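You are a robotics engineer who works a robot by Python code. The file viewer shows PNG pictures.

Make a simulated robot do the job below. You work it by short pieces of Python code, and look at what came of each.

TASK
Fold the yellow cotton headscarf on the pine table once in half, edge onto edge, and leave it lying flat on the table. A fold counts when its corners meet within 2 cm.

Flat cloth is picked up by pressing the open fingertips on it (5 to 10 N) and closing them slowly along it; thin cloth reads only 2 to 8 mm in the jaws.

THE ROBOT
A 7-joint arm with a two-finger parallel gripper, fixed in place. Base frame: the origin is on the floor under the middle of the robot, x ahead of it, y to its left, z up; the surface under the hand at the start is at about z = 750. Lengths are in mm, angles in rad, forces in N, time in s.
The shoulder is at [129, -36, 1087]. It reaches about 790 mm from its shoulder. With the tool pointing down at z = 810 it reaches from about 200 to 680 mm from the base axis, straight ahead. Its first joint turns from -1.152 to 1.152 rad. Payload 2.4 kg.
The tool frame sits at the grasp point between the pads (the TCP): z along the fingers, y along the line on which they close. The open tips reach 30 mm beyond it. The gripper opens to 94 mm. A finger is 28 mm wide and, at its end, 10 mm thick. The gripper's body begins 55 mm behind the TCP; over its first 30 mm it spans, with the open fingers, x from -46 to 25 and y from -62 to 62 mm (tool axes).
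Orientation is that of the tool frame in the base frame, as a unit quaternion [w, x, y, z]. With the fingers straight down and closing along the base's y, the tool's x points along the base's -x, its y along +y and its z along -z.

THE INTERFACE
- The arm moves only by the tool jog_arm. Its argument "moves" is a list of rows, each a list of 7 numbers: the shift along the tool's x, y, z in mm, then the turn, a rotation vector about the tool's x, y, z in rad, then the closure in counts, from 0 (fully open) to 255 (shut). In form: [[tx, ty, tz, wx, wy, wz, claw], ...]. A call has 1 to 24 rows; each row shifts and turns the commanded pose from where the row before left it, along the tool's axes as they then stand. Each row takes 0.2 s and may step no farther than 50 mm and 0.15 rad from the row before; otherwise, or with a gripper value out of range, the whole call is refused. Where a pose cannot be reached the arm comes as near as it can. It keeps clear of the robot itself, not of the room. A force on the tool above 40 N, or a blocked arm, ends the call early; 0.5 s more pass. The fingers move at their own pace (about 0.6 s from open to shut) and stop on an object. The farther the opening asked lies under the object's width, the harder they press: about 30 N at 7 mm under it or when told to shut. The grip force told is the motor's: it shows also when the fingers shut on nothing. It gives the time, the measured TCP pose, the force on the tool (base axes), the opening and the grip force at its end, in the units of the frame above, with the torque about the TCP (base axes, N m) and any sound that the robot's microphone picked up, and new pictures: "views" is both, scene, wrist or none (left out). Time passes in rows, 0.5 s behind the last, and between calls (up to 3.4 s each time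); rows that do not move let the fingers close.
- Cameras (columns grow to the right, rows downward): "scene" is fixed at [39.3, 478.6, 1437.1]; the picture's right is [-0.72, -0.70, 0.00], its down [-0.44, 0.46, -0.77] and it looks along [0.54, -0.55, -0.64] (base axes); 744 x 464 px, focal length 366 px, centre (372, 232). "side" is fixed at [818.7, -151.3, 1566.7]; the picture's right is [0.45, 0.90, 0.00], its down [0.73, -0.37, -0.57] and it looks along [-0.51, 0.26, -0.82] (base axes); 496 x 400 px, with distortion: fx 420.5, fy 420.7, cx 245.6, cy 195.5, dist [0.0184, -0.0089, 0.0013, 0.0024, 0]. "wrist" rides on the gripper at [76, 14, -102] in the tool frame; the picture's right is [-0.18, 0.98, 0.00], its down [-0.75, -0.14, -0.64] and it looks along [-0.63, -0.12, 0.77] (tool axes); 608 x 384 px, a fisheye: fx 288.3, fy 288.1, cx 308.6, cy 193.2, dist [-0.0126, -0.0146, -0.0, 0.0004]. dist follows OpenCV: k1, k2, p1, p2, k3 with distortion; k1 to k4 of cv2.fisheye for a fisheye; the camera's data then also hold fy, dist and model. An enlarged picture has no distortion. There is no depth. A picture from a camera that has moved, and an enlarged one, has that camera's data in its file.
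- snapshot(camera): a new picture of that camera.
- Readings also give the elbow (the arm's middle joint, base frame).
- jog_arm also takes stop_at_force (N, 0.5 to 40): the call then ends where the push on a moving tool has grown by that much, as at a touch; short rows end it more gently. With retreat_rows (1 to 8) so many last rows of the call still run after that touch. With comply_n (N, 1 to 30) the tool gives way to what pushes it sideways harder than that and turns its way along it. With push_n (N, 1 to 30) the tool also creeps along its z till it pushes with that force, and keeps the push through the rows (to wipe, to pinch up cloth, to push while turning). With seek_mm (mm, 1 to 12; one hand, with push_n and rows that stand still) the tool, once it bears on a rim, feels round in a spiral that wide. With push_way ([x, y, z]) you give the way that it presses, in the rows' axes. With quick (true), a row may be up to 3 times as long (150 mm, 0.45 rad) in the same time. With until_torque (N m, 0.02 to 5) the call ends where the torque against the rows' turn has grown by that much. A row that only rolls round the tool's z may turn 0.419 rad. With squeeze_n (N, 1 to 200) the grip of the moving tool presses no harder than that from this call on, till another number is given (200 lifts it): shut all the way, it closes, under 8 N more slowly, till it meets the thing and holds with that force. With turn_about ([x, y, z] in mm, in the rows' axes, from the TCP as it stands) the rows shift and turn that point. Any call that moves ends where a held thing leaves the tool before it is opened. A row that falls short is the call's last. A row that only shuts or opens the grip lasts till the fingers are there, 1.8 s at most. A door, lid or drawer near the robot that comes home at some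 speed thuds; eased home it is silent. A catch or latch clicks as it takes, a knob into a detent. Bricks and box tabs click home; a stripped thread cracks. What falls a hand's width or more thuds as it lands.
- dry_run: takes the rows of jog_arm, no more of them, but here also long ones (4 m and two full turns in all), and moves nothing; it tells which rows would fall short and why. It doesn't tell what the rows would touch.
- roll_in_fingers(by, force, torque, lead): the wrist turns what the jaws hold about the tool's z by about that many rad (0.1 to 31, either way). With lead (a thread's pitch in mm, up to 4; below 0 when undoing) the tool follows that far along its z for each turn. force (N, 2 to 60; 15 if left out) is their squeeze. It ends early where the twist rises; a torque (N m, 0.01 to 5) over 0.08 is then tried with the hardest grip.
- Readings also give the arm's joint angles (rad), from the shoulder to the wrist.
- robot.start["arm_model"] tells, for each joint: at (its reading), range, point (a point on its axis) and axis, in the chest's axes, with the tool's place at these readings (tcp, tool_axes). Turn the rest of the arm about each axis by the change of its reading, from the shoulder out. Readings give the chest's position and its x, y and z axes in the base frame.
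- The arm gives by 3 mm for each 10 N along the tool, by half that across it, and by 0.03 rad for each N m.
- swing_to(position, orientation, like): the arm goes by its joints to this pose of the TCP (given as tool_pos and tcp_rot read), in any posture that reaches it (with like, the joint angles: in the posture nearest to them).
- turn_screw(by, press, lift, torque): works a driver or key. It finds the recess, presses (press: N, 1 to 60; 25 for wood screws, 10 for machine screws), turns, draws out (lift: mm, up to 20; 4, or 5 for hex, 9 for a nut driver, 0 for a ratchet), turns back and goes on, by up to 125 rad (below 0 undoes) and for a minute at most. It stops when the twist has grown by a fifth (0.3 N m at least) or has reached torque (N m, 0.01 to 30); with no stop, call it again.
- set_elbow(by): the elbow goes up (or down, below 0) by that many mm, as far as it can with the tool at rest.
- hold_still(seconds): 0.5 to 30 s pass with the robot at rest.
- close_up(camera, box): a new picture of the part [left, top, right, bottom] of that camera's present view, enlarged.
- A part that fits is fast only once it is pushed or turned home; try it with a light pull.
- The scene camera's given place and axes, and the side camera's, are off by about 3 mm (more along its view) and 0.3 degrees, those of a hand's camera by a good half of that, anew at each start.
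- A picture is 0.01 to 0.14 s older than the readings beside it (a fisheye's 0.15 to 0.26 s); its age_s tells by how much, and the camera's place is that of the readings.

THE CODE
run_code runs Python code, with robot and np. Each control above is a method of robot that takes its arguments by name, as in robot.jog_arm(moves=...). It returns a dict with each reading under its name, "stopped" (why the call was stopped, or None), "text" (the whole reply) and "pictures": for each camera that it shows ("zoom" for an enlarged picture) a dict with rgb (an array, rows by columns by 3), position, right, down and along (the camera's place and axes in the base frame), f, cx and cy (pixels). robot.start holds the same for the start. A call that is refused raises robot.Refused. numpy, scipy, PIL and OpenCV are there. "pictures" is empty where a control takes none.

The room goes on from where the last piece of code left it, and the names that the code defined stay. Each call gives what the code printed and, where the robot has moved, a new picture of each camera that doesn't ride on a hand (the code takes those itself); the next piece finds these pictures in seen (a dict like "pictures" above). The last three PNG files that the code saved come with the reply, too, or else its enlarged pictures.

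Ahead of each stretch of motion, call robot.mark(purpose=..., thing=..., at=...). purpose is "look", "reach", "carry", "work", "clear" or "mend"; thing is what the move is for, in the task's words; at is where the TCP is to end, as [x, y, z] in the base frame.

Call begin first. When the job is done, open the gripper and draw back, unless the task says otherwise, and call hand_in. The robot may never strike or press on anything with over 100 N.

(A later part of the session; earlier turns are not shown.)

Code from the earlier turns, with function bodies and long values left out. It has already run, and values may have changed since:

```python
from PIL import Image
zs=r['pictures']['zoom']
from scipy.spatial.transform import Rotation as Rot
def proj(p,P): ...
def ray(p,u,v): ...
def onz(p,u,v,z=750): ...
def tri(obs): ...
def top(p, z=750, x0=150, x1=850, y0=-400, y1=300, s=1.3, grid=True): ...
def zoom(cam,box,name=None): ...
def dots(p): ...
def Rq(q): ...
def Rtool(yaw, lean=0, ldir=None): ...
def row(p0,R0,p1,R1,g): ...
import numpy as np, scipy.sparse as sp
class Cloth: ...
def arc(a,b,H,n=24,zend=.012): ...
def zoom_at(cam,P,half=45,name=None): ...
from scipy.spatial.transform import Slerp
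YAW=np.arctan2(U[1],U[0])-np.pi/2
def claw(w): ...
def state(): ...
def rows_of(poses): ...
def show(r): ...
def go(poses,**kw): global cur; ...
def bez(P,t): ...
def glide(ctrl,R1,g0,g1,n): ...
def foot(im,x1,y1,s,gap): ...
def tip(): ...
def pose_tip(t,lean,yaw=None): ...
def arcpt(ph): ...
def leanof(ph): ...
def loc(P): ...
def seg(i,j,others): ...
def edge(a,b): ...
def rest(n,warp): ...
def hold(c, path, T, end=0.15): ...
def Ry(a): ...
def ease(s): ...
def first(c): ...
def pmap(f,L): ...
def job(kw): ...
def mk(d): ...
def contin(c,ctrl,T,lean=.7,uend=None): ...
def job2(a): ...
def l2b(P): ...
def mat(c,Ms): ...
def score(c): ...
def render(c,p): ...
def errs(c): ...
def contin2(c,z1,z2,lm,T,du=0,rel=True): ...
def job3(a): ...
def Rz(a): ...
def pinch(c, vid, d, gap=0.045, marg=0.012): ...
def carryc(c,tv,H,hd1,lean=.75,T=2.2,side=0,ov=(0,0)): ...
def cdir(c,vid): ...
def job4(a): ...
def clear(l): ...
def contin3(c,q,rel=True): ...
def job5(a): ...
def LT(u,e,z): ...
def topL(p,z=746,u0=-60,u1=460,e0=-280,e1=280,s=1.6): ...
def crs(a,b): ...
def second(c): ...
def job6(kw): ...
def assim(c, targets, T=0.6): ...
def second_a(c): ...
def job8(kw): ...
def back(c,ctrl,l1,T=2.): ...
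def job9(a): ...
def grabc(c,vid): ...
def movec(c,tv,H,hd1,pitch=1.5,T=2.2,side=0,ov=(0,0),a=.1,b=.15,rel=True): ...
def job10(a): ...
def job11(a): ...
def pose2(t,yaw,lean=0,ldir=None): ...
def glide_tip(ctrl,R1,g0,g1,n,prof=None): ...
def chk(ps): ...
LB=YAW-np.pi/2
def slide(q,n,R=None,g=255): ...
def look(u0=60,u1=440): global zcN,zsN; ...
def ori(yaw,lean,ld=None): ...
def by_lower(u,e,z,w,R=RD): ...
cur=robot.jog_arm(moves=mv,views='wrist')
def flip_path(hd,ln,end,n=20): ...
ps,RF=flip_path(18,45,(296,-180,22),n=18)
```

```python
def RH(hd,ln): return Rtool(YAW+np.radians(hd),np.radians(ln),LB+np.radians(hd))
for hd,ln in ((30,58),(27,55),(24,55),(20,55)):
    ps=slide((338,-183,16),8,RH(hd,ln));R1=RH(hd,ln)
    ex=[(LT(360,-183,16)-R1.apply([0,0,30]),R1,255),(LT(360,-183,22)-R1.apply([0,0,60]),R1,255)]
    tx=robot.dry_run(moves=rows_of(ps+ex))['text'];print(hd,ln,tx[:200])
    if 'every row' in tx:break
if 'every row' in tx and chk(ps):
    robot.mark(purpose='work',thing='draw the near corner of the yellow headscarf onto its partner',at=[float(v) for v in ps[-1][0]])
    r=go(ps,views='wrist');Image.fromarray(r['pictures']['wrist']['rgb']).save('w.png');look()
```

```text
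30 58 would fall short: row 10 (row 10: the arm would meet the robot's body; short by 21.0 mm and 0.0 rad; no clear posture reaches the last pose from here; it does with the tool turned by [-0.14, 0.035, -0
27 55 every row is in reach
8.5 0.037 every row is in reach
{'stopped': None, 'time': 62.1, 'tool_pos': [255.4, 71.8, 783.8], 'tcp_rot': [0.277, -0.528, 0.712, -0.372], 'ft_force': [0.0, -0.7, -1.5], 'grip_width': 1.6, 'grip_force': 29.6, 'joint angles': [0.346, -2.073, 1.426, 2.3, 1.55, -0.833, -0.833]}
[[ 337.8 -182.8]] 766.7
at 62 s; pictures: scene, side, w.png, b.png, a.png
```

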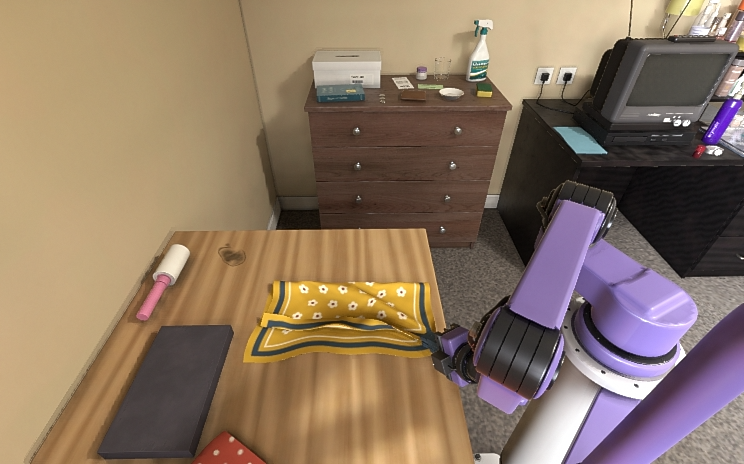

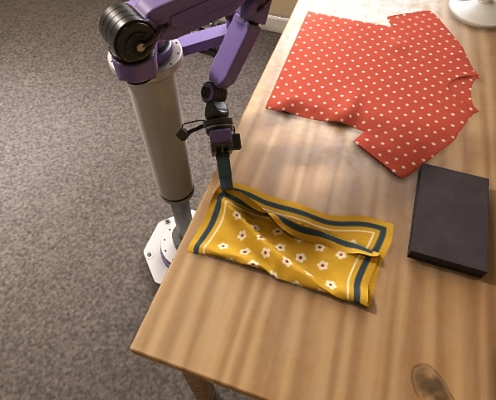

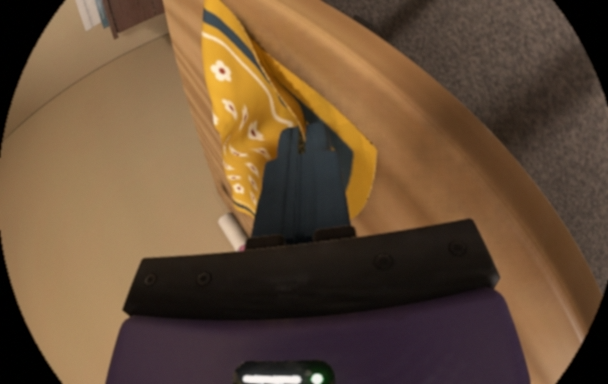

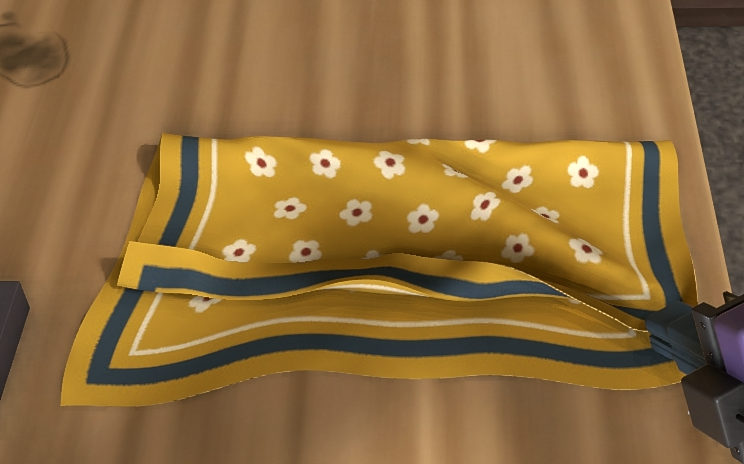

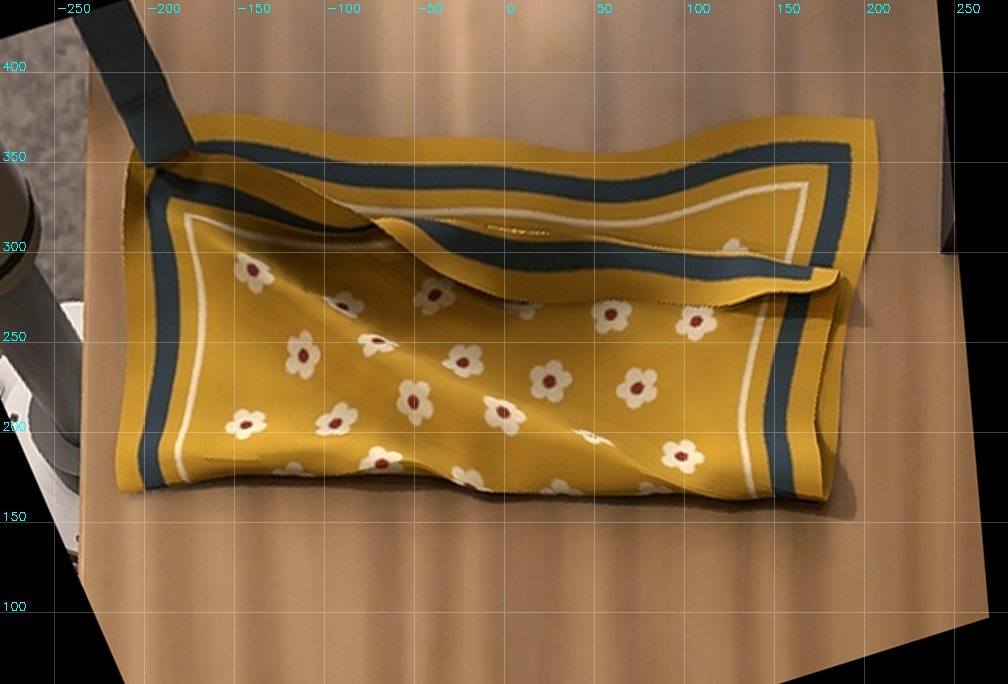

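```python
w=r['pictures']['wrist'];print('A',loc(onz(w,376,148,751.5)))
a=zoom('wrist',[240,70,420,184],'a.png');b=zoom_at('side',LT(340,-180,10),42,'b.png');c_=zoom_at('scene',LT(340,-180,10),40,'c.png')
p,R=state();print('cloth tip if laid flat',loc(tip())+17*np.array([np.cos(np.radians(27)),-np.sin(np.radians(27))])+6*np.array([-np.sin(np.radians(27)),-np.cos(np.radians(27))]))
```

```text
A [[ 365.3 -202. ]]
cloth tip if laid flat [[ 350.22316791 -195.86387764]]
at 62 s; pictures: a.png, b.png, c.png
```

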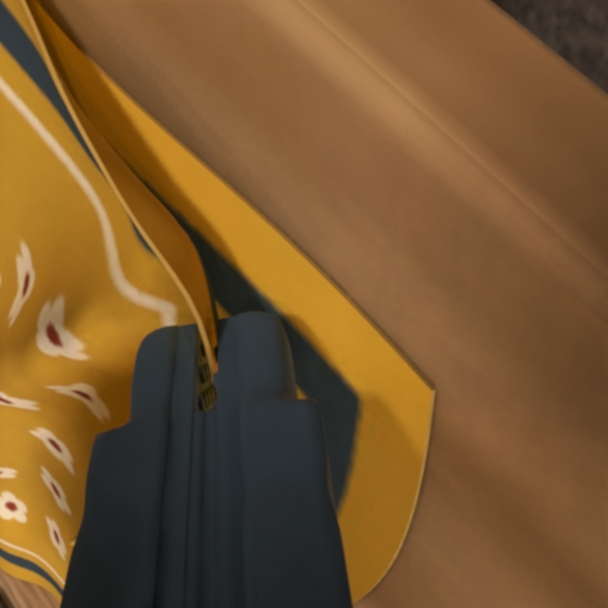

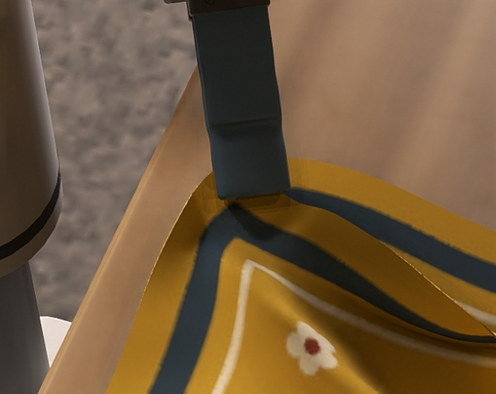

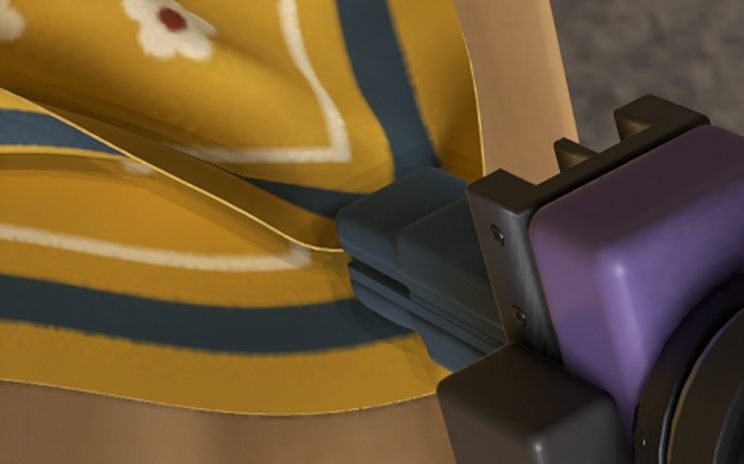

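```python
ps=slide((354,-182,16),4,RH(27,55))
if chk(ps):
    robot.mark(purpose='work',thing='draw the near corner of the yellow headscarf onto its partner',at=[float(v) for v in ps[-1][0]])
    r=go(ps,views='wrist');w=r['pictures']['wrist'];Image.fromarray(w['rgb']).save('w.png');look()
```

```text
5.7 0.002 every row is in reach
{'stopped': None, 'time': 63.3, 'tool_pos': [245.0, 84.9, 783.8], 'tcp_rot': [0.277, -0.528, 0.712, -0.372], 'ft_force': [0.2, 0.3, -0.2], 'grip_width': 1.6, 'grip_force': 29.8, 'joint angles': [0.222, -2.046, 1.428, 2.297, 1.63, -0.778, -0.833]}
[[ 354.4 -180.6]] 766.7
at 63 s; pictures: scene, side, w.png, b.png, a.png
```

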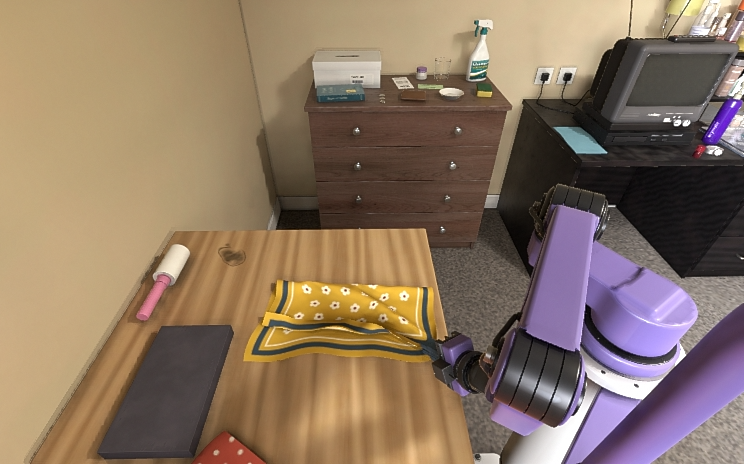

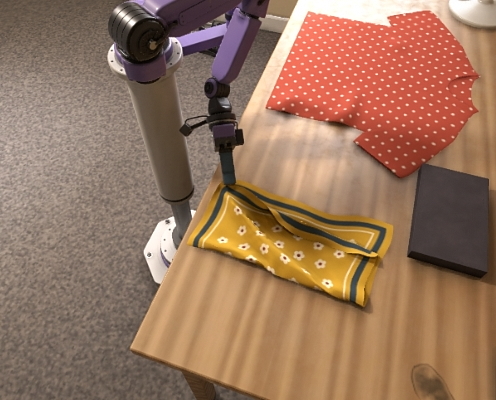

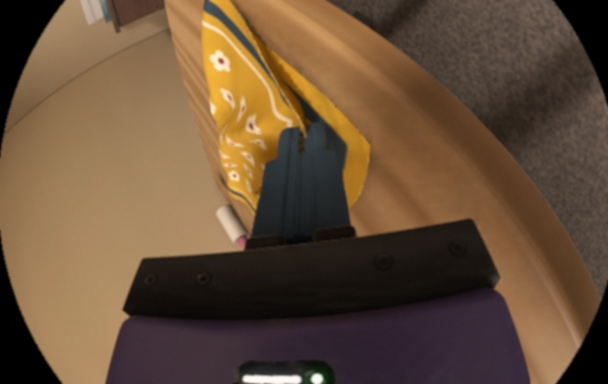

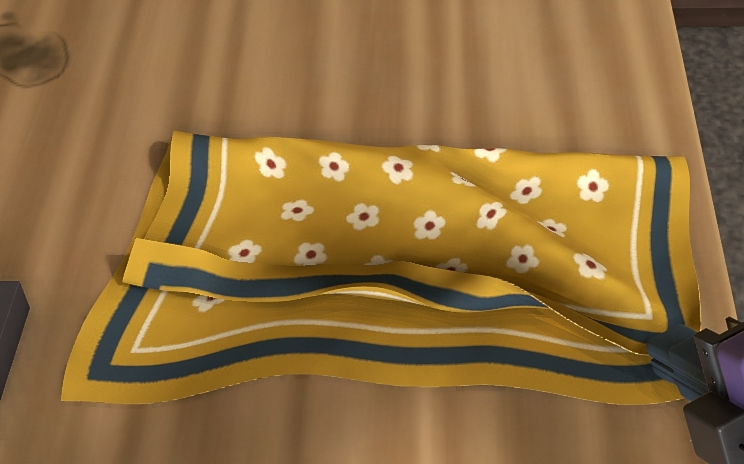

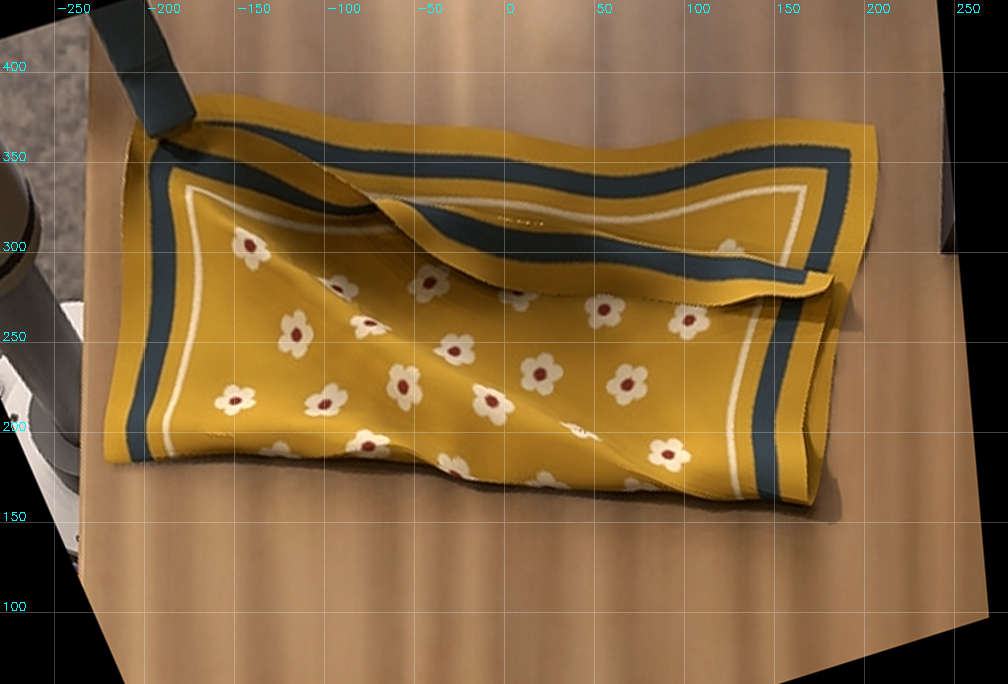

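```python
print('A',loc(onz(w,370,149,751.5)))
a=zoom('wrist',[170,0,420,158],'a.png');b=zoom_at('side',LT(280,-170,10),60,'b.png');c_=zoom_at('scene',LT(280,-170,10),55,'c.png')
```

```text
A [[ 381.4 -199.4]]
at 63 s; pictures: a.png, b.png, c.png
```

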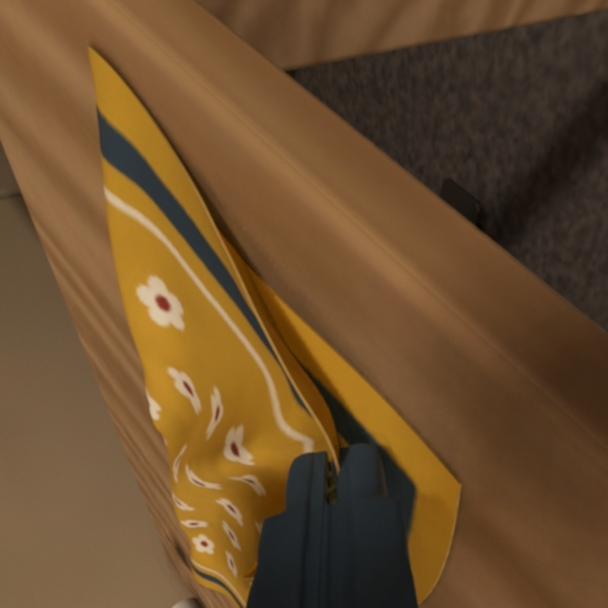

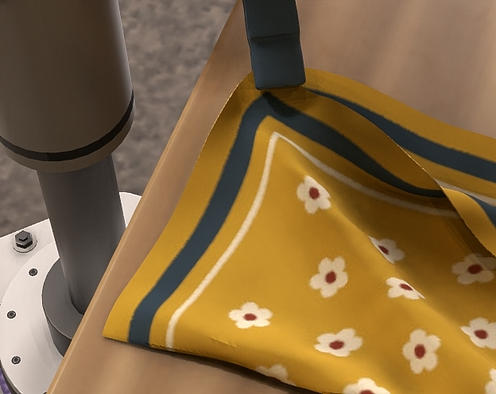

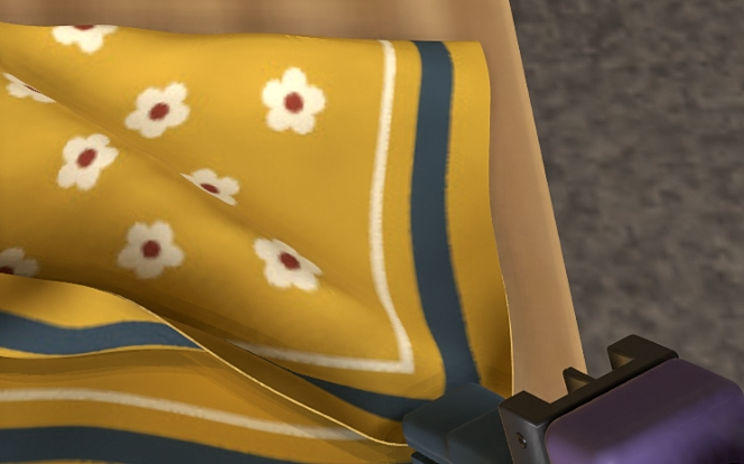

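```python
Xw,er=tri([(b,273,131),(c_,411,372)]);print('white',loc(Xw),Xw[2]-745.5,er)
print('blue',loc(onz(b,263,89,745.5+17)))
Xf,er=tri([(b,103,337),(c_,480,42)]);print('foldD',loc(Xf),Xf[2]-745.5,er)
print('wrist A',loc(onz(a,461,485,751.5)),'fold',loc(onz(a,89,44,754)))
Image.fromarray(topL(zs,u0=-50,u1=430,s=1.8)).save('a.png')
z=zoom_at('scene',LT(370,-150,0),45,'c.png');Image.fromarray(np.hstack([topL(q,745.5,300,420,-240,-100,s=3.5) for q in (b,z)])).save('b.png')
```

```text
white [[ 331.1 -175. ]] 9.464827882463396 [0.7111220673393388, 0.7111220673393571]
blue [[ 352.5 -187.5]]
foldD [[ 182.1 -221.6]] -0.06004282217884338 [1.5507243215174409, 1.5507243215174336]
wrist A [[ 380.9 -202. ]] fold [[ 190.6 -224.6]]
at 63 s; pictures: a.png, c.png, b.png
```

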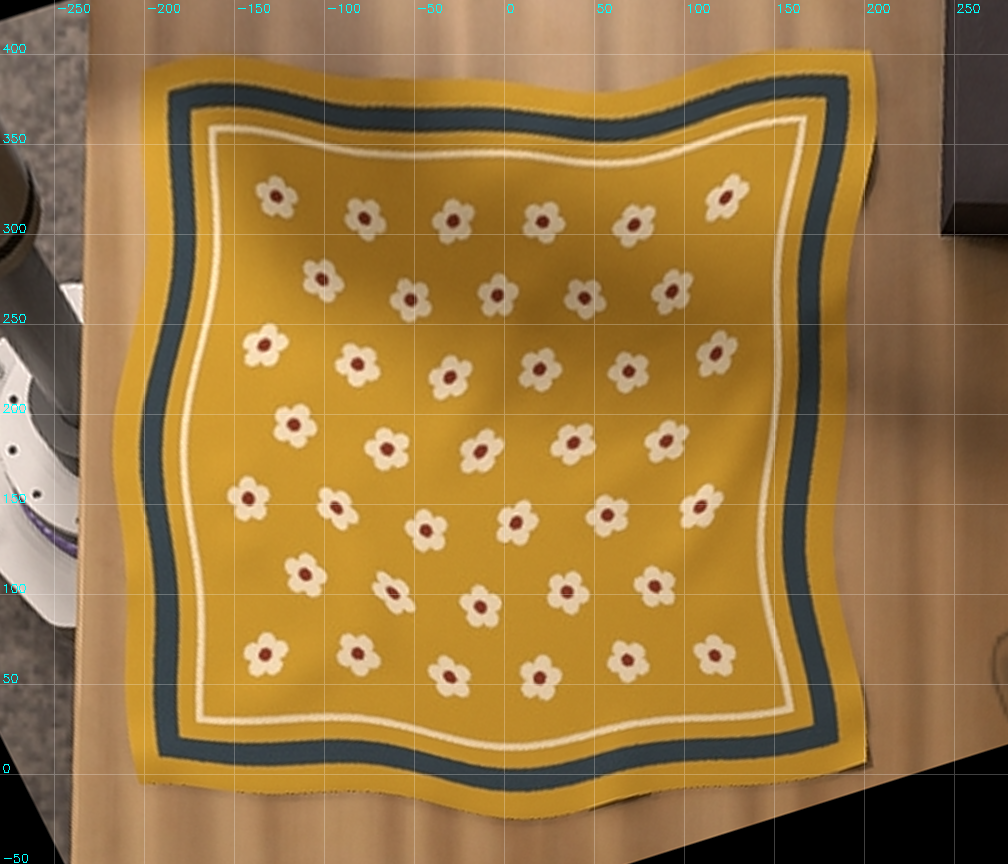

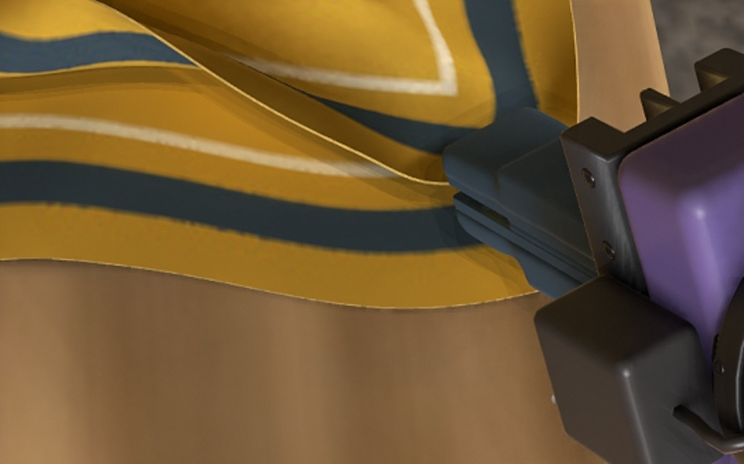

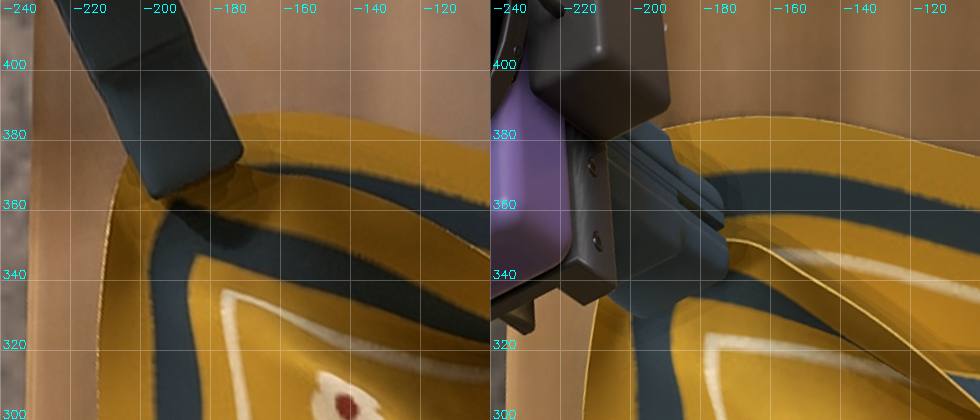

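```python
p,R=state();ax=R.apply([0,0,1]);yv=R.apply([0,1,0])
up=np.array([0,0,1.])
ps=[(p+up*h,R,claw(14)) for h in (1,2,2)]+[(p-ax*d+up*h,R,claw(14)) for d,h in ((6,2),(15,3),(26,6),(34,16))]
t1=ps[-1][0]+R.apply([0,0,30]);sl=Slerp([0,1],Rot.concatenate([R,Rtool(YAW)]));n=16
for i in range(1,n+1):
    s=i/n;s2=np.sin(np.pi/2*s)*.4+.6*ease(s);sr=.4*s+.6*ease(s)
    t=bez([t1,LT(385,-190,110),LT(310,100,125),LT(285,155,85)],s2);Ri=sl(sr)
    ps.append((t-Ri.apply([0,0,30]),Ri,claw(14+24*s)))
if chk(ps):
    robot.mark(purpose='clear',thing='near corner of the yellow headscarf',at=[float(v) for v in ps[-1][0]])
    r=go(ps,views='wrist');wC=r['pictures']['wrist'];Image.fromarray(wC['rgb']).save('w.png');look()
```

```text
45.3 0.089 would fall short: row 19, 20, 21, 22 (row 19: joint 7 at its end (1 is at the shoulder); short by 21.0 mm and 0.07 rad; another posture of the arm reaches the last pose)
at 63 s; pictures: scene, side
```

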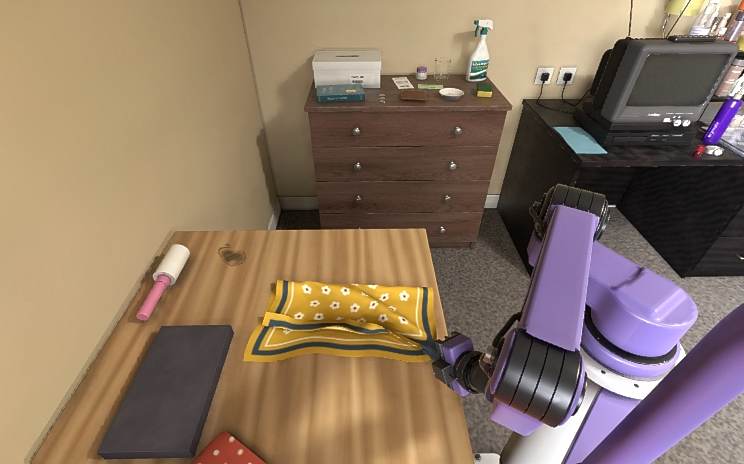

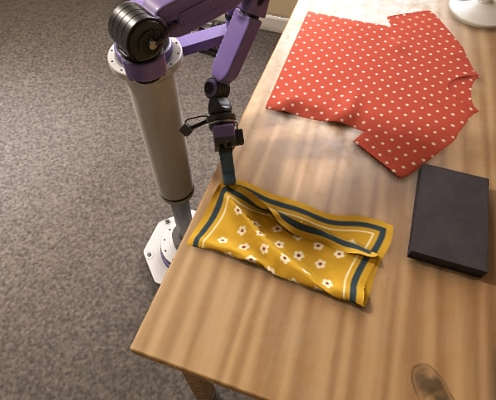

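```python
ps0=ps[:7]
def trav(k,ctrl,n=17,Re=None):
    sl=Slerp([0,1],Rot.concatenate([R,Rtool(YAW) if Re is None else Re]));o=[]
    for i in range(1,n+1):
        s=i/n;s2=ease(s);q=min(1,s/k);sr=.5*q+.5*ease(q)
        t=bez([t1,*ctrl],s2);Ri=sl(sr);o.append((t-Ri.apply([0,0,30]),Ri,claw(14+24*s)))
    return o
cands=[]
for k in (.55,.7):
    for c1 in (LT(385,-190,110),LT(340,-190,130),LT(400,-130,110)):
        pp=ps0+trav(k,[c1,LT(310,100,125),LT(285,155,85)]);print(k,loc(c1),end=' ')
        if chk(pp):cands.append(pp)
print(len(cands))
```

```text
0.55 [[ 385. -190.]] 46.9 0.146 would fall short: row 16, 17, 18, 20 (row 16: joint 5, 7 at its end (1 is at the shoulder); short by 25.0 mm and 0.052 rad; another posture of the arm reaches the last pose)
0.55 [[ 340. -190.]] 46.0 0.146 would fall short: row 16, 17, 19, 22 (row 16: joint 5, 7 at its end (1 is at the shoulder); short by 35.0 mm and 0.07 rad; another posture of the arm reaches the last pose)
0.55 [[ 400. -130.]] 43.3 0.146 would fall short: row 16, 17, 19, 22 (row 16: joint 5, 7 at its end (1 is at the shoulder); short by 31.0 mm and 0.07 rad; another posture of the arm reaches the last pose)
0.7 [[ 385. -190.]] 47.3 0.114 would fall short: row 18, 19, 21 (row 18: joint 5, 7 at its end (1 is at the shoulder); short by 43.0 mm and 0.087 rad; another posture of the arm reaches the last pose)
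0.7 [[ 340. -190.]] 46.4 0.114 would fall short: row 17, 18, 19, 21 (row 17: joint 5, 7 at its end (1 is at the shoulder); short by 12.0 mm and 0.035 rad; another posture of the arm reaches the last pose)
0.7 [[ 400. -130.]] 43.8 0.114 would fall short: row 17, 18, 19, 21 (row 17: joint 5, 7 at its end (1 is at the shoulder); short by 10.0 mm and 0.035 rad; another posture of the arm reaches the last pose)
0
at 63 s; pictures: scene, side
```

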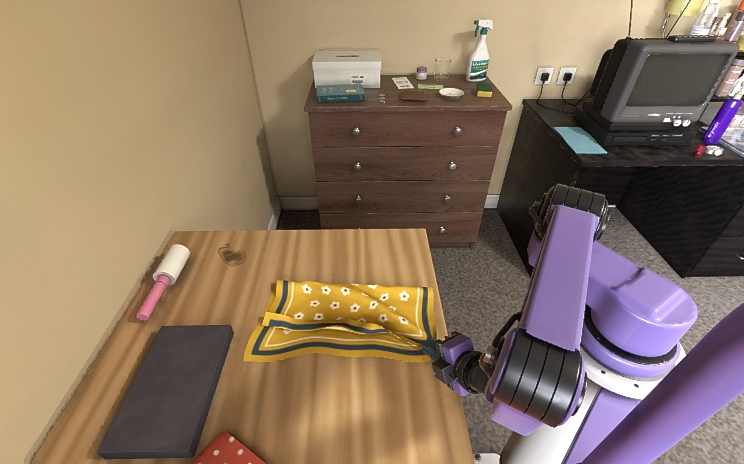

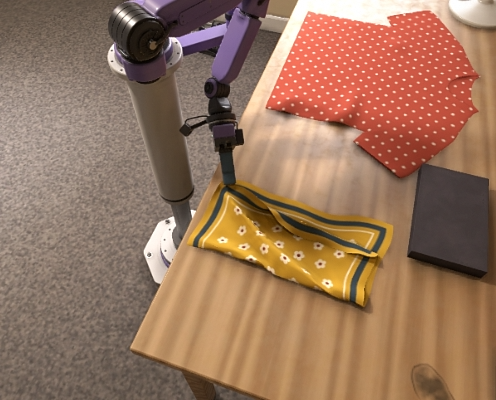

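```python
ps=ps0+[(p-ax*34+up*h,R,claw(g_)) for h,g_ in ((36,20),(58,28),(72,34),(78,38))]
AM=robot.start['arm_model'];CH=np.array([0,.7,1119.8])
def fk(q):
    Rm=np.eye(3);t=np.zeros(3);pts=[]
    for a,p_,x,qq in zip(AM['at'],AM['point'],AM['axis'],q):
        p_=np.array(p_);pts.append(Rm@p_+t+CH);r_=Rot.from_rotvec(np.array(x)/np.linalg.norm(x)*(qq-a)).as_matrix();t=Rm@(p_-r_@p_)+t;Rm=Rm@r_
    return Rm@np.array(AM['tcp'])+t+CH,Rot.from_matrix(Rm@np.array(AM['tool_axes']).T),np.array(pts)
from scipy.optimize import least_squares
def ik(p_,R_,q0):
    f=lambda q:np.r_[fk(q)[0]-p_,200*(fk(q)[1]*R_.inv()).as_rotvec(),2*(q-q0)]
    return least_squares(f,q0,bounds=np.array(AM['range']).T).x
print(fk(cur['joint angles'])[0],cur['tool_pos'])
if chk(ps):
    robot.mark(purpose='clear',thing='near corner of the yellow headscarf',at=[float(v) for v in ps[-1][0]])
    r=go(ps,views='wrist');wC=r['pictures']['wrist'];Image.fromarray(wC['rgb']).save('w.png');look()
    qa=np.array(cur['joint angles']);tg=LT(282,160,125);qb=ik(tg,Rtool(YAW),np.array([-.1,-.7,1.1,1.2,0,.8,-.2]));print(qb.round(2))
    for s in np.linspace(0,1,9):
        P,Rr,pts=fk(qa+(qb-qa)*s);tp=P+Rr.apply([0,0,30]);print(loc(tp),round(tp[2]),round((P+Rr.apply([90,14,-102]))[2]),pts[5].round())
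```

```text
[244.6754127   84.85672307 782.86978583] [245.0, 84.9, 783.8]
22.0 0.0 every row is in reach
{'stopped': None, 'time': 66.5, 'tool_pos': [218.8, 91.0, 882.1], 'tcp_rot': [0.274, -0.528, 0.714, -0.369], 'ft_force': [-0.2, 0.0, -0.1], 'grip_width': 37.6, 'grip_force': 0.1, 'joint angles': [0.26, -2.192, 0.995, 2.522, 1.944, -0.764, -1.136]}
[[ 377.6 -194.6]] 864.8
[-0.01 -0.56  1.13  1.11 -0.    0.9  -0.23]
[[ 378.3 -194.3]] 864 929 [ 64. 139. 996.]
[[ 451.9 -156.7]] 798 888 [ 87. 196. 983.]
[[ 519.5 -103.6]] 763 868 [126. 250. 977.]
[[564.8 -40.3]] 754 866 [180. 295. 978.]
[[577.3  25. ]] 763 876 [247. 329. 985.]
[[552.9  84.2]] 780 893 [324. 345. 999.]
[[492.2 130.6]] 798 915 [ 405.  341. 1019.]
[[399.3 158.1]] 819 943 [ 485.  317. 1044.]
[[282. 160.]] 845 977 [ 557.  273. 1073.]
at 66 s; pictures: scene, side, w.png, b.png, a.png
```

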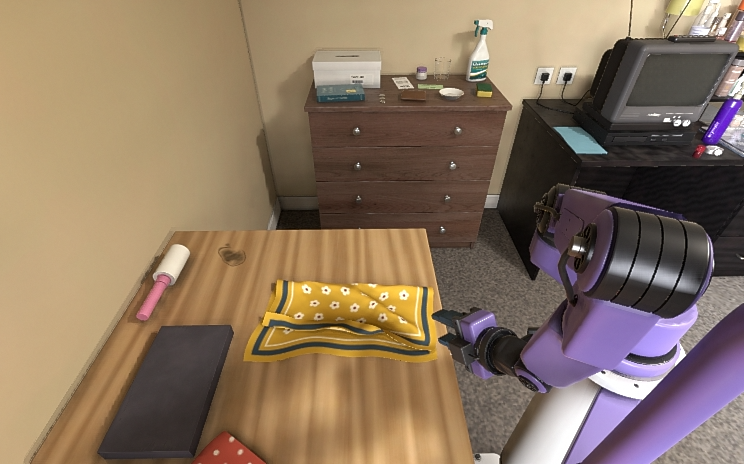

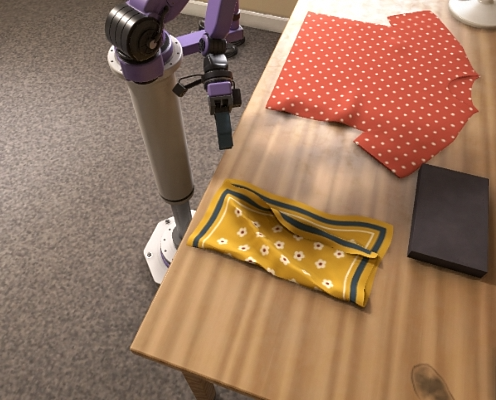

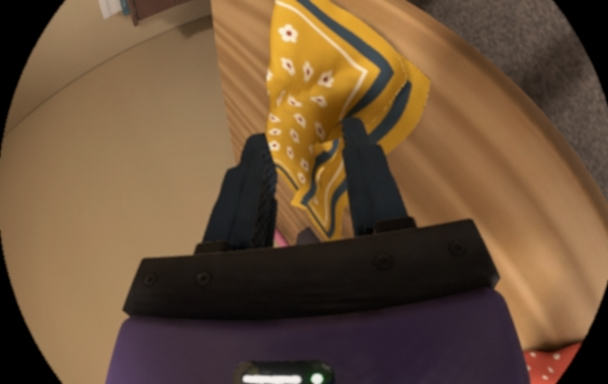

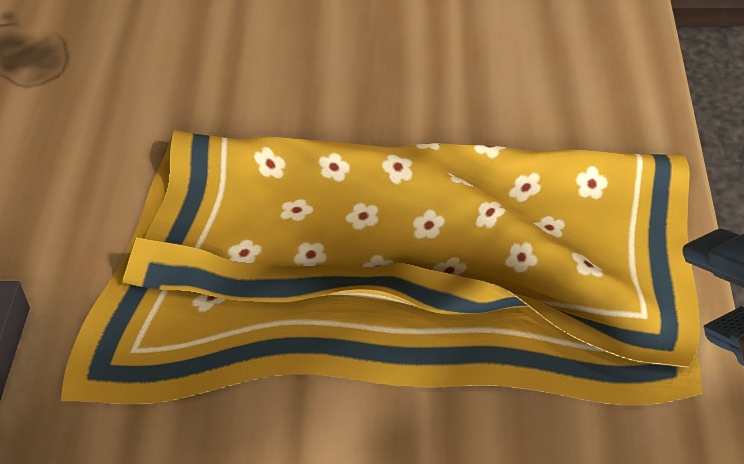

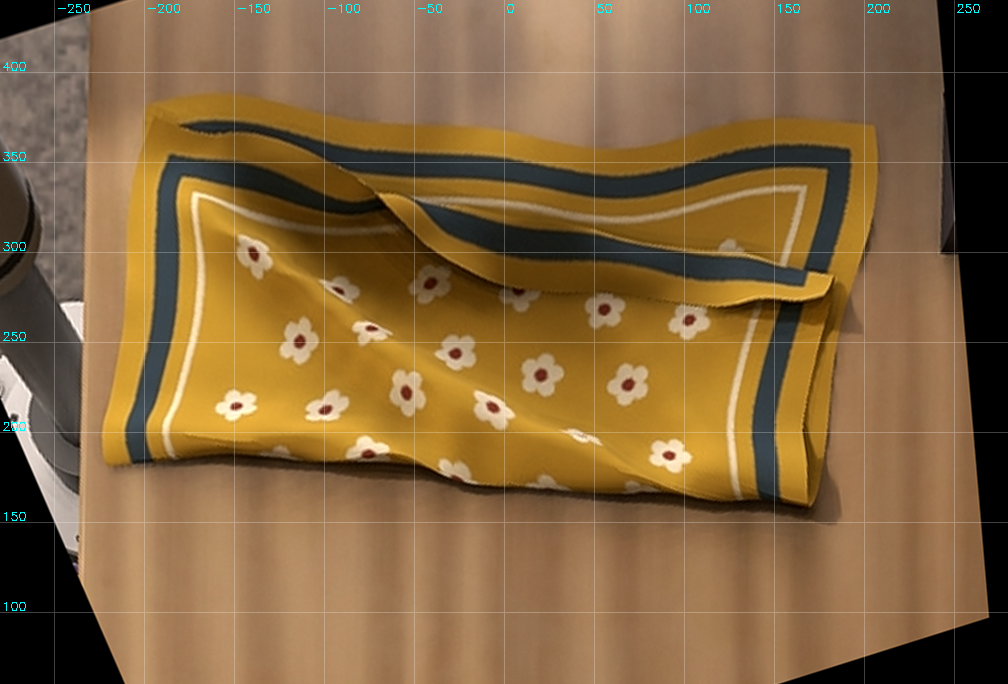

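```python
ta=tip();tb=LT(282,160,85);qb=ik(tb+[0,0,30],Rtool(YAW),qb)
def plan(n,k6,k1,lift=15):
    q=qa.copy();o=[];Q=[]
    for i in range(1,n+1):
        s=i/n;se=.35*s+.65*ease(s);t=ta+(tb-ta)*ease(s)+[0,0,lift*np.sin(np.pi*s)]
        q=q.copy();q[4]=qa[4]+(qb[4]-qa[4])*se**k6[1];q[6]=qa[6]+(qb[6]-qa[6])*se**k6[1];q[5]=qa[5]+(qb[5]-qa[5])*se**k6[0];q[0]=qa[0]+(qb[0]-qa[0])*se+k1*np.sin(np.pi*se)
        def f(x):
            qq=q.copy();qq[1:4]=x;P,Rr,_=fk(qq);return P+Rr.apply([0,0,30])-t
        q[1:4]=least_squares(f,q[1:4]).x;P,Rr,_=fk(q);o.append((P,Rr,claw(38)));Q.append(q)
    return o,np.array(Q)
good=[]
for k6 in ((1,1),(.8,1),(1.2,.8)):
    for k1 in (0,.25):
        pp,Q=plan(20,k6,k1);print(k6,k1,'max tilt',round(max(np.degrees(np.arccos(-x[1].apply([0,0,1])[2])) for x in pp)),'j2',Q[:,1].min().round(2),end=' ')
        if chk(pp):good.append((pp,Q))
print(len(good))
```

```text
(1, 1) 0 max tilt 51 j2 -2.12 29.2 0.188 every row is in reach
(1, 1) 0.25 max tilt 51 j2 -2.12 29.4 0.181 every row is in reach
(0.8, 1) 0 max tilt 47 j2 -2.04 29.2 0.204 every row is in reach
(0.8, 1) 0.25 max tilt 47 j2 -2.04 29.3 0.218 every row is in reach
(1.2, 0.8) 0 max tilt 53 j2 -2.19 29.4 0.182 every row is in reach
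(1.2, 0.8) 0.25 max tilt 53 j2 -2.19 29.5 0.175 every row is in reach
0
at 66 s; pictures: scene, side
```

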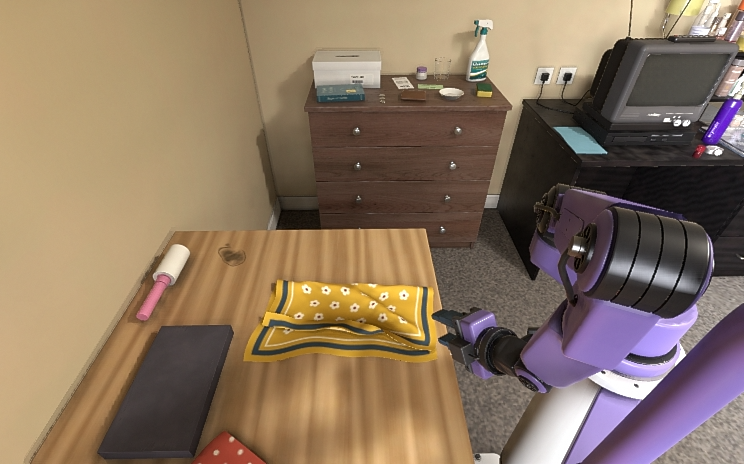

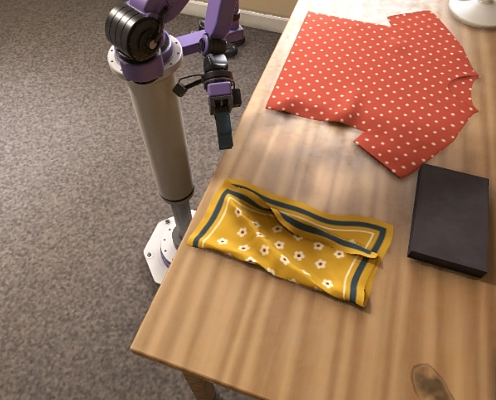

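```python
h1=zoom_at('side',LT(290,150,10),45,'a.png');h2=zoom_at('scene',LT(290,150,10),45,'b.png')
pp,Q=plan(24,(1.2,.8),.25);rs=np.array(rows_of(pp));print(np.linalg.norm(rs[:,3:6],axis=1).round(2),np.linalg.norm(rs[:,3:6],axis=1).sum())
print(np.array([np.degrees((x[1]*Rtool(YAW).inv()).as_rotvec()) for x in pp[::3]]).round())
```

```text
[0.05 0.08 0.12 0.14 0.15 0.14 0.13 0.12 0.1  0.09 0.07 0.06 0.05 0.05
 0.05 0.05 0.05 0.05 0.05 0.05 0.04 0.04 0.03 0.03] 1.7811936391685088
[[-26. -47.  27.]
 [-17. -37.  13.]
 [ -5. -27.  -5.]
 [  6. -18. -16.]
 [ 13. -10. -17.]
 [ 14.  -4. -12.]
 [  9.  -1.  -6.]
 [  3.  -0.  -1.]]
at 66 s; pictures: a.png, b.png
```

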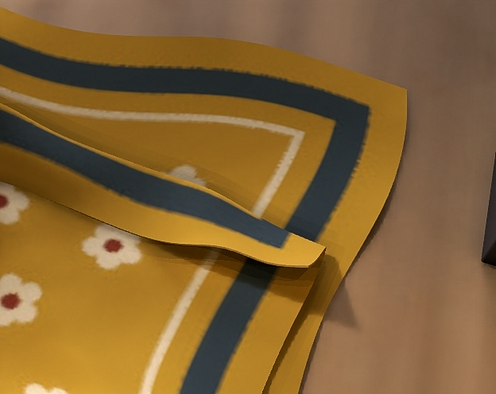

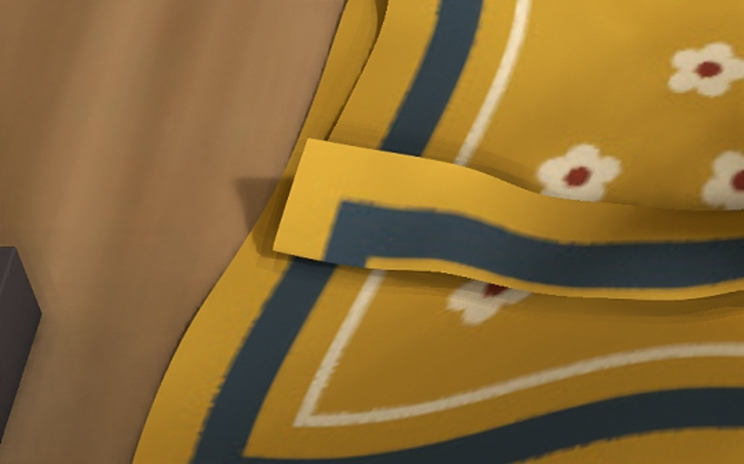

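```python
for nm,a,b_ in (('tip',(308,267),(308,138)),('crease',(325,246),(273,249)),('blue',(281,248),(341,201)),('B',(407,89),None)):
    if b_: X,er=tri([(h1,*a),(h2,*b_)]);print(nm,loc(X),round(X[2]-744,1),np.round(er,1))
    else: print(nm,loc(onz(h1,*a,745.5)))
pf,Qf=plan(96,(1.2,.8),.25)
P_=np.array([state()[0]]+[x[0] for x in pf]);Rs=Rot.concatenate([state()[1]]+[x[1] for x in pf])
cost=np.r_[0,np.cumsum(np.maximum(np.maximum(np.linalg.norm(np.diff(P_,axis=0),axis=1)/34,(Rs[:-1].inv()*Rs[1:]).magnitude()/.13),.15))]
n=int(np.ceil(cost[-1]));ii=np.interp(np.linspace(0,cost[-1],n+1)[1:],cost,np.arange(97));sl=Slerp(np.arange(97),Rs)
pp=[(np.array([np.interp(i,np.arange(97),P_[:,k]) for k in range(3)]),sl(i),claw(38)) for i in ii];print(n)
if chk(pp):
    robot.mark(purpose='reach',thing='far corner of the yellow headscarf',at=[float(v) for v in pp[-1][0]])
    r=go(pp,views='wrist');wC=r['pictures']['wrist'];Image.fromarray(wC['rgb']).save('w.png');cw1=zoom('wrist',[220,40,420,166],'a.png');print(loc(tip()),tip()[2])
```

```text
tip [[262.5 173. ]] 23.9 [1.4 1.4]
crease [[284.9 181.7]] 4.7 [1.3 1.3]
blue [[274.7 164. ]] 11.6 [1.5 1.5]
B [[370.2 206.5]]
18
33.8 0.129 every row is in reach
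{'stopped': None, 'time': 70.9, 'tool_pos': [558.1, 272.7, 863.9], 'tcp_rot': [0.003, -0.389, 0.921, -0.002], 'ft_force': [0.0, 0.4, 0.2], 'grip_width': 37.6, 'grip_force': 0.1, 'joint angles': [-0.438, -0.026, 1.107, 1.216, -0.005, 0.815, -0.337]}
[[281.4 160.8]] 833.9007803316409
at 71 s; pictures: scene, side, w.png, a.png
```

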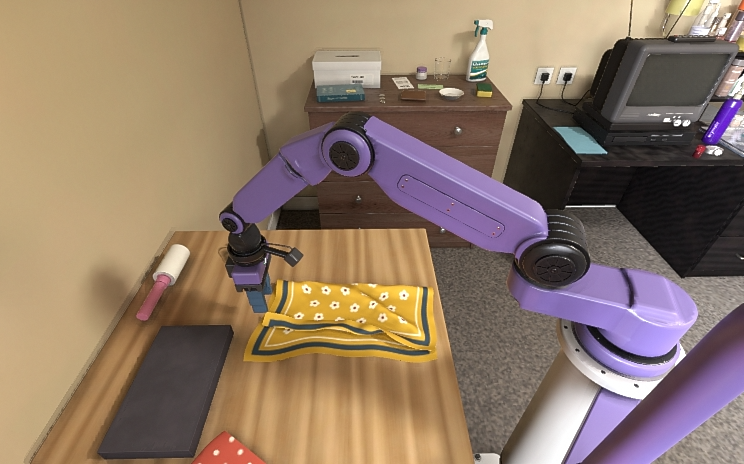

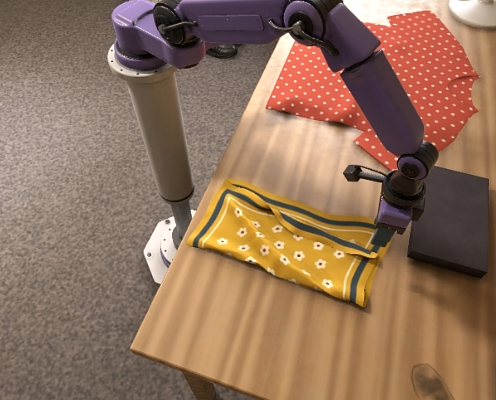

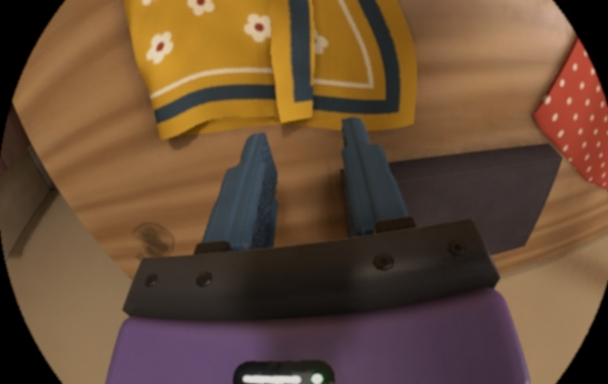

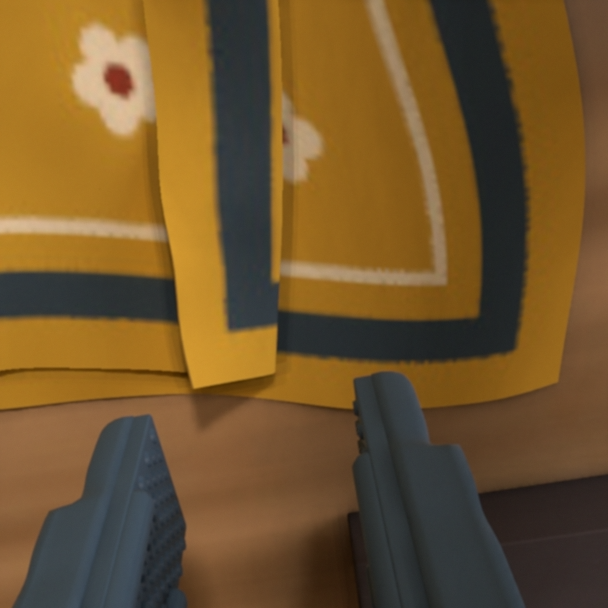

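```python
for nm,a,b_,c in (('tip',(193,388),(308,138),(308,267)),('crease',(274,373),(273,249),(325,246))):
    X,er=tri([(cw1,*a),(h2,*b_),(h1,*c)]);print(nm,loc(X),round(X[2],1),np.round(er,1))
print('tip on z=774',loc(onz(cw1,193,388,774)),'crease on 755',loc(onz(cw1,274,373,755)),'B',loc(onz(cw1,559,381,751.5)))
RG=Rtool(YAW,-np.radians(14),LB)
ps=glide_tip([LT(266,165,50),LT(271,165,14)],RG,claw(38),claw(38),9)
ex=[(LT(283,166,18)-RG.apply([0,0,30]),RG,255),(LT(320,182,45)-RH(-3,25).apply([0,0,30]),RH(-3,25),255),(LT(352,193,16)-RH(-6,55).apply([0,0,30]),RH(-6,55),255),(LT(380,193,16)-RH(-6,55).apply([0,0,60]),RH(-6,55),255)]
print(robot.dry_run(moves=rows_of(ps+ex))['text'])
if chk(ps):
    robot.mark(purpose='reach',thing='far corner of the yellow headscarf',at=[float(v) for v in ps[-1][0]])
    r=go(ps,views='wrist');cw2=zoom('wrist',[220,60,420,186],'a.png');b=zoom_at('side',LT(280,165,10),45,'b.png');c_=zoom_at('scene',LT(280,165,10),45,'c.png');print(loc(tip()),tip()[2])
```

```text
tip [[260.8 173.8]] 769.4 [3.3 3.2 1.1]
crease [[283.  182.6]] 749.9 [3.5 3.1 1.4]
tip on z=774 [[259.1 174.1]] crease on 755 [[280.6 182.6]] B [[366.5 202.9]]
every row is in reach
12.6 0.035 every row is in reach
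{'stopped': None, 'time': 73.0, 'tool_pos': [573.9, 262.5, 793.2], 'tcp_rot': [-0.049, -0.389, 0.913, 0.114], 'ft_force': [0.0, 0.2, 1.0], 'grip_width': 37.6, 'grip_force': 0.0, 'joint angles': [-0.351, -0.01, 1.429, 0.827, 0.265, 1.014, -0.6]}
[[270.5 164.3]] 764.1235549397323
at 73 s; pictures: scene, side, a.png, b.png, c.png
```

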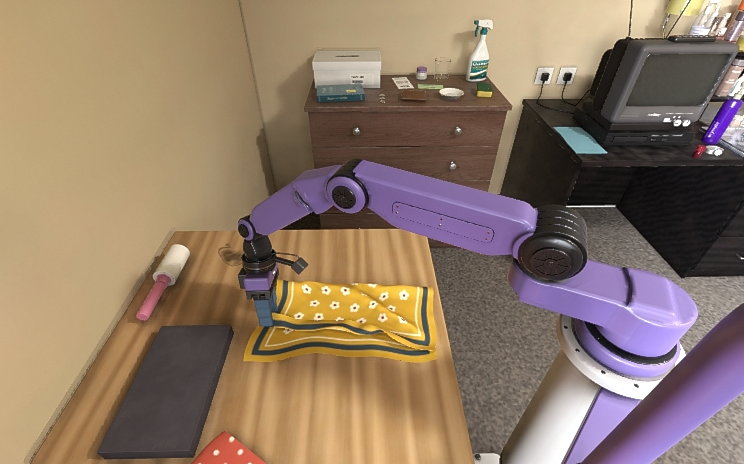

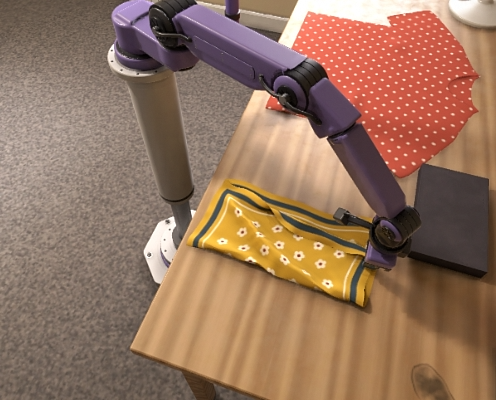

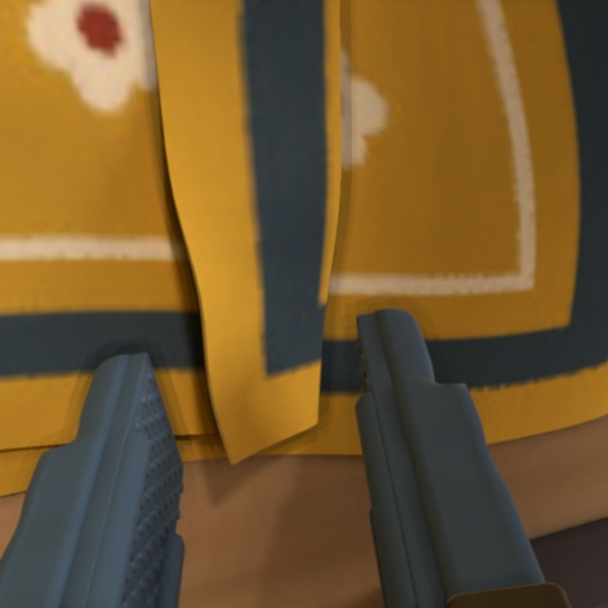

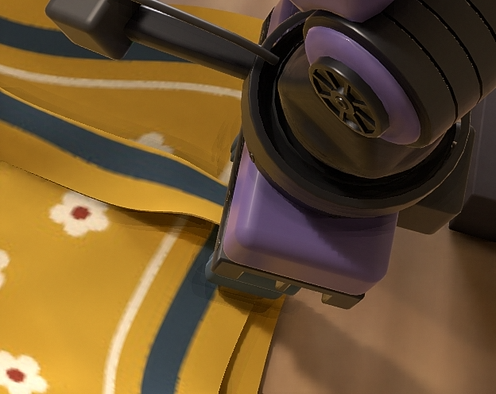

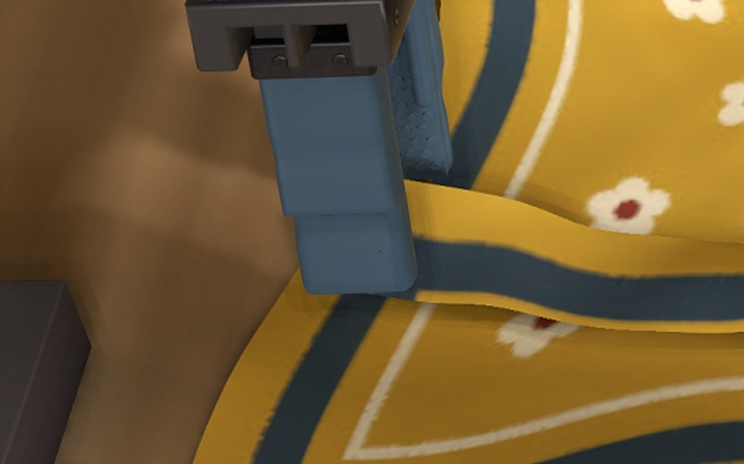

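```python
t0=tip();ps=[]
for i in range(1,8):
    s=i/7;t=t0+(LT(279,166,14)-t0)*s;ps.append((t-RG.apply([0,0,30]),RG,claw(38)+(255-claw(38))*s))
ps+=[ps[-1]]*2
robot.mark(purpose='work',thing='grip the far corner of the yellow headscarf',at=[float(v) for v in ps[-1][0]])
r=go(ps,views='wrist');cw2=zoom('wrist',[220,60,420,186],'a.png');c_=zoom_at('scene',LT(280,165,10),45,'c.png');print(loc(tip()),tip()[2])
```

```text
{'stopped': None, 'time': 74.9, 'tool_pos': [567.0, 270.5, 793.0], 'tcp_rot': [-0.048, -0.386, 0.915, 0.11], 'ft_force': [-0.2, 0.7, 0.0], 'grip_width': 1.6, 'grip_force': 29.5, 'joint angles': [-0.363, -0.016, 1.412, 0.866, 0.264, 0.983, -0.579]}
[[280.8 165.2]] 763.8637001873828
at 75 s; pictures: scene, side, a.png, c.png
```

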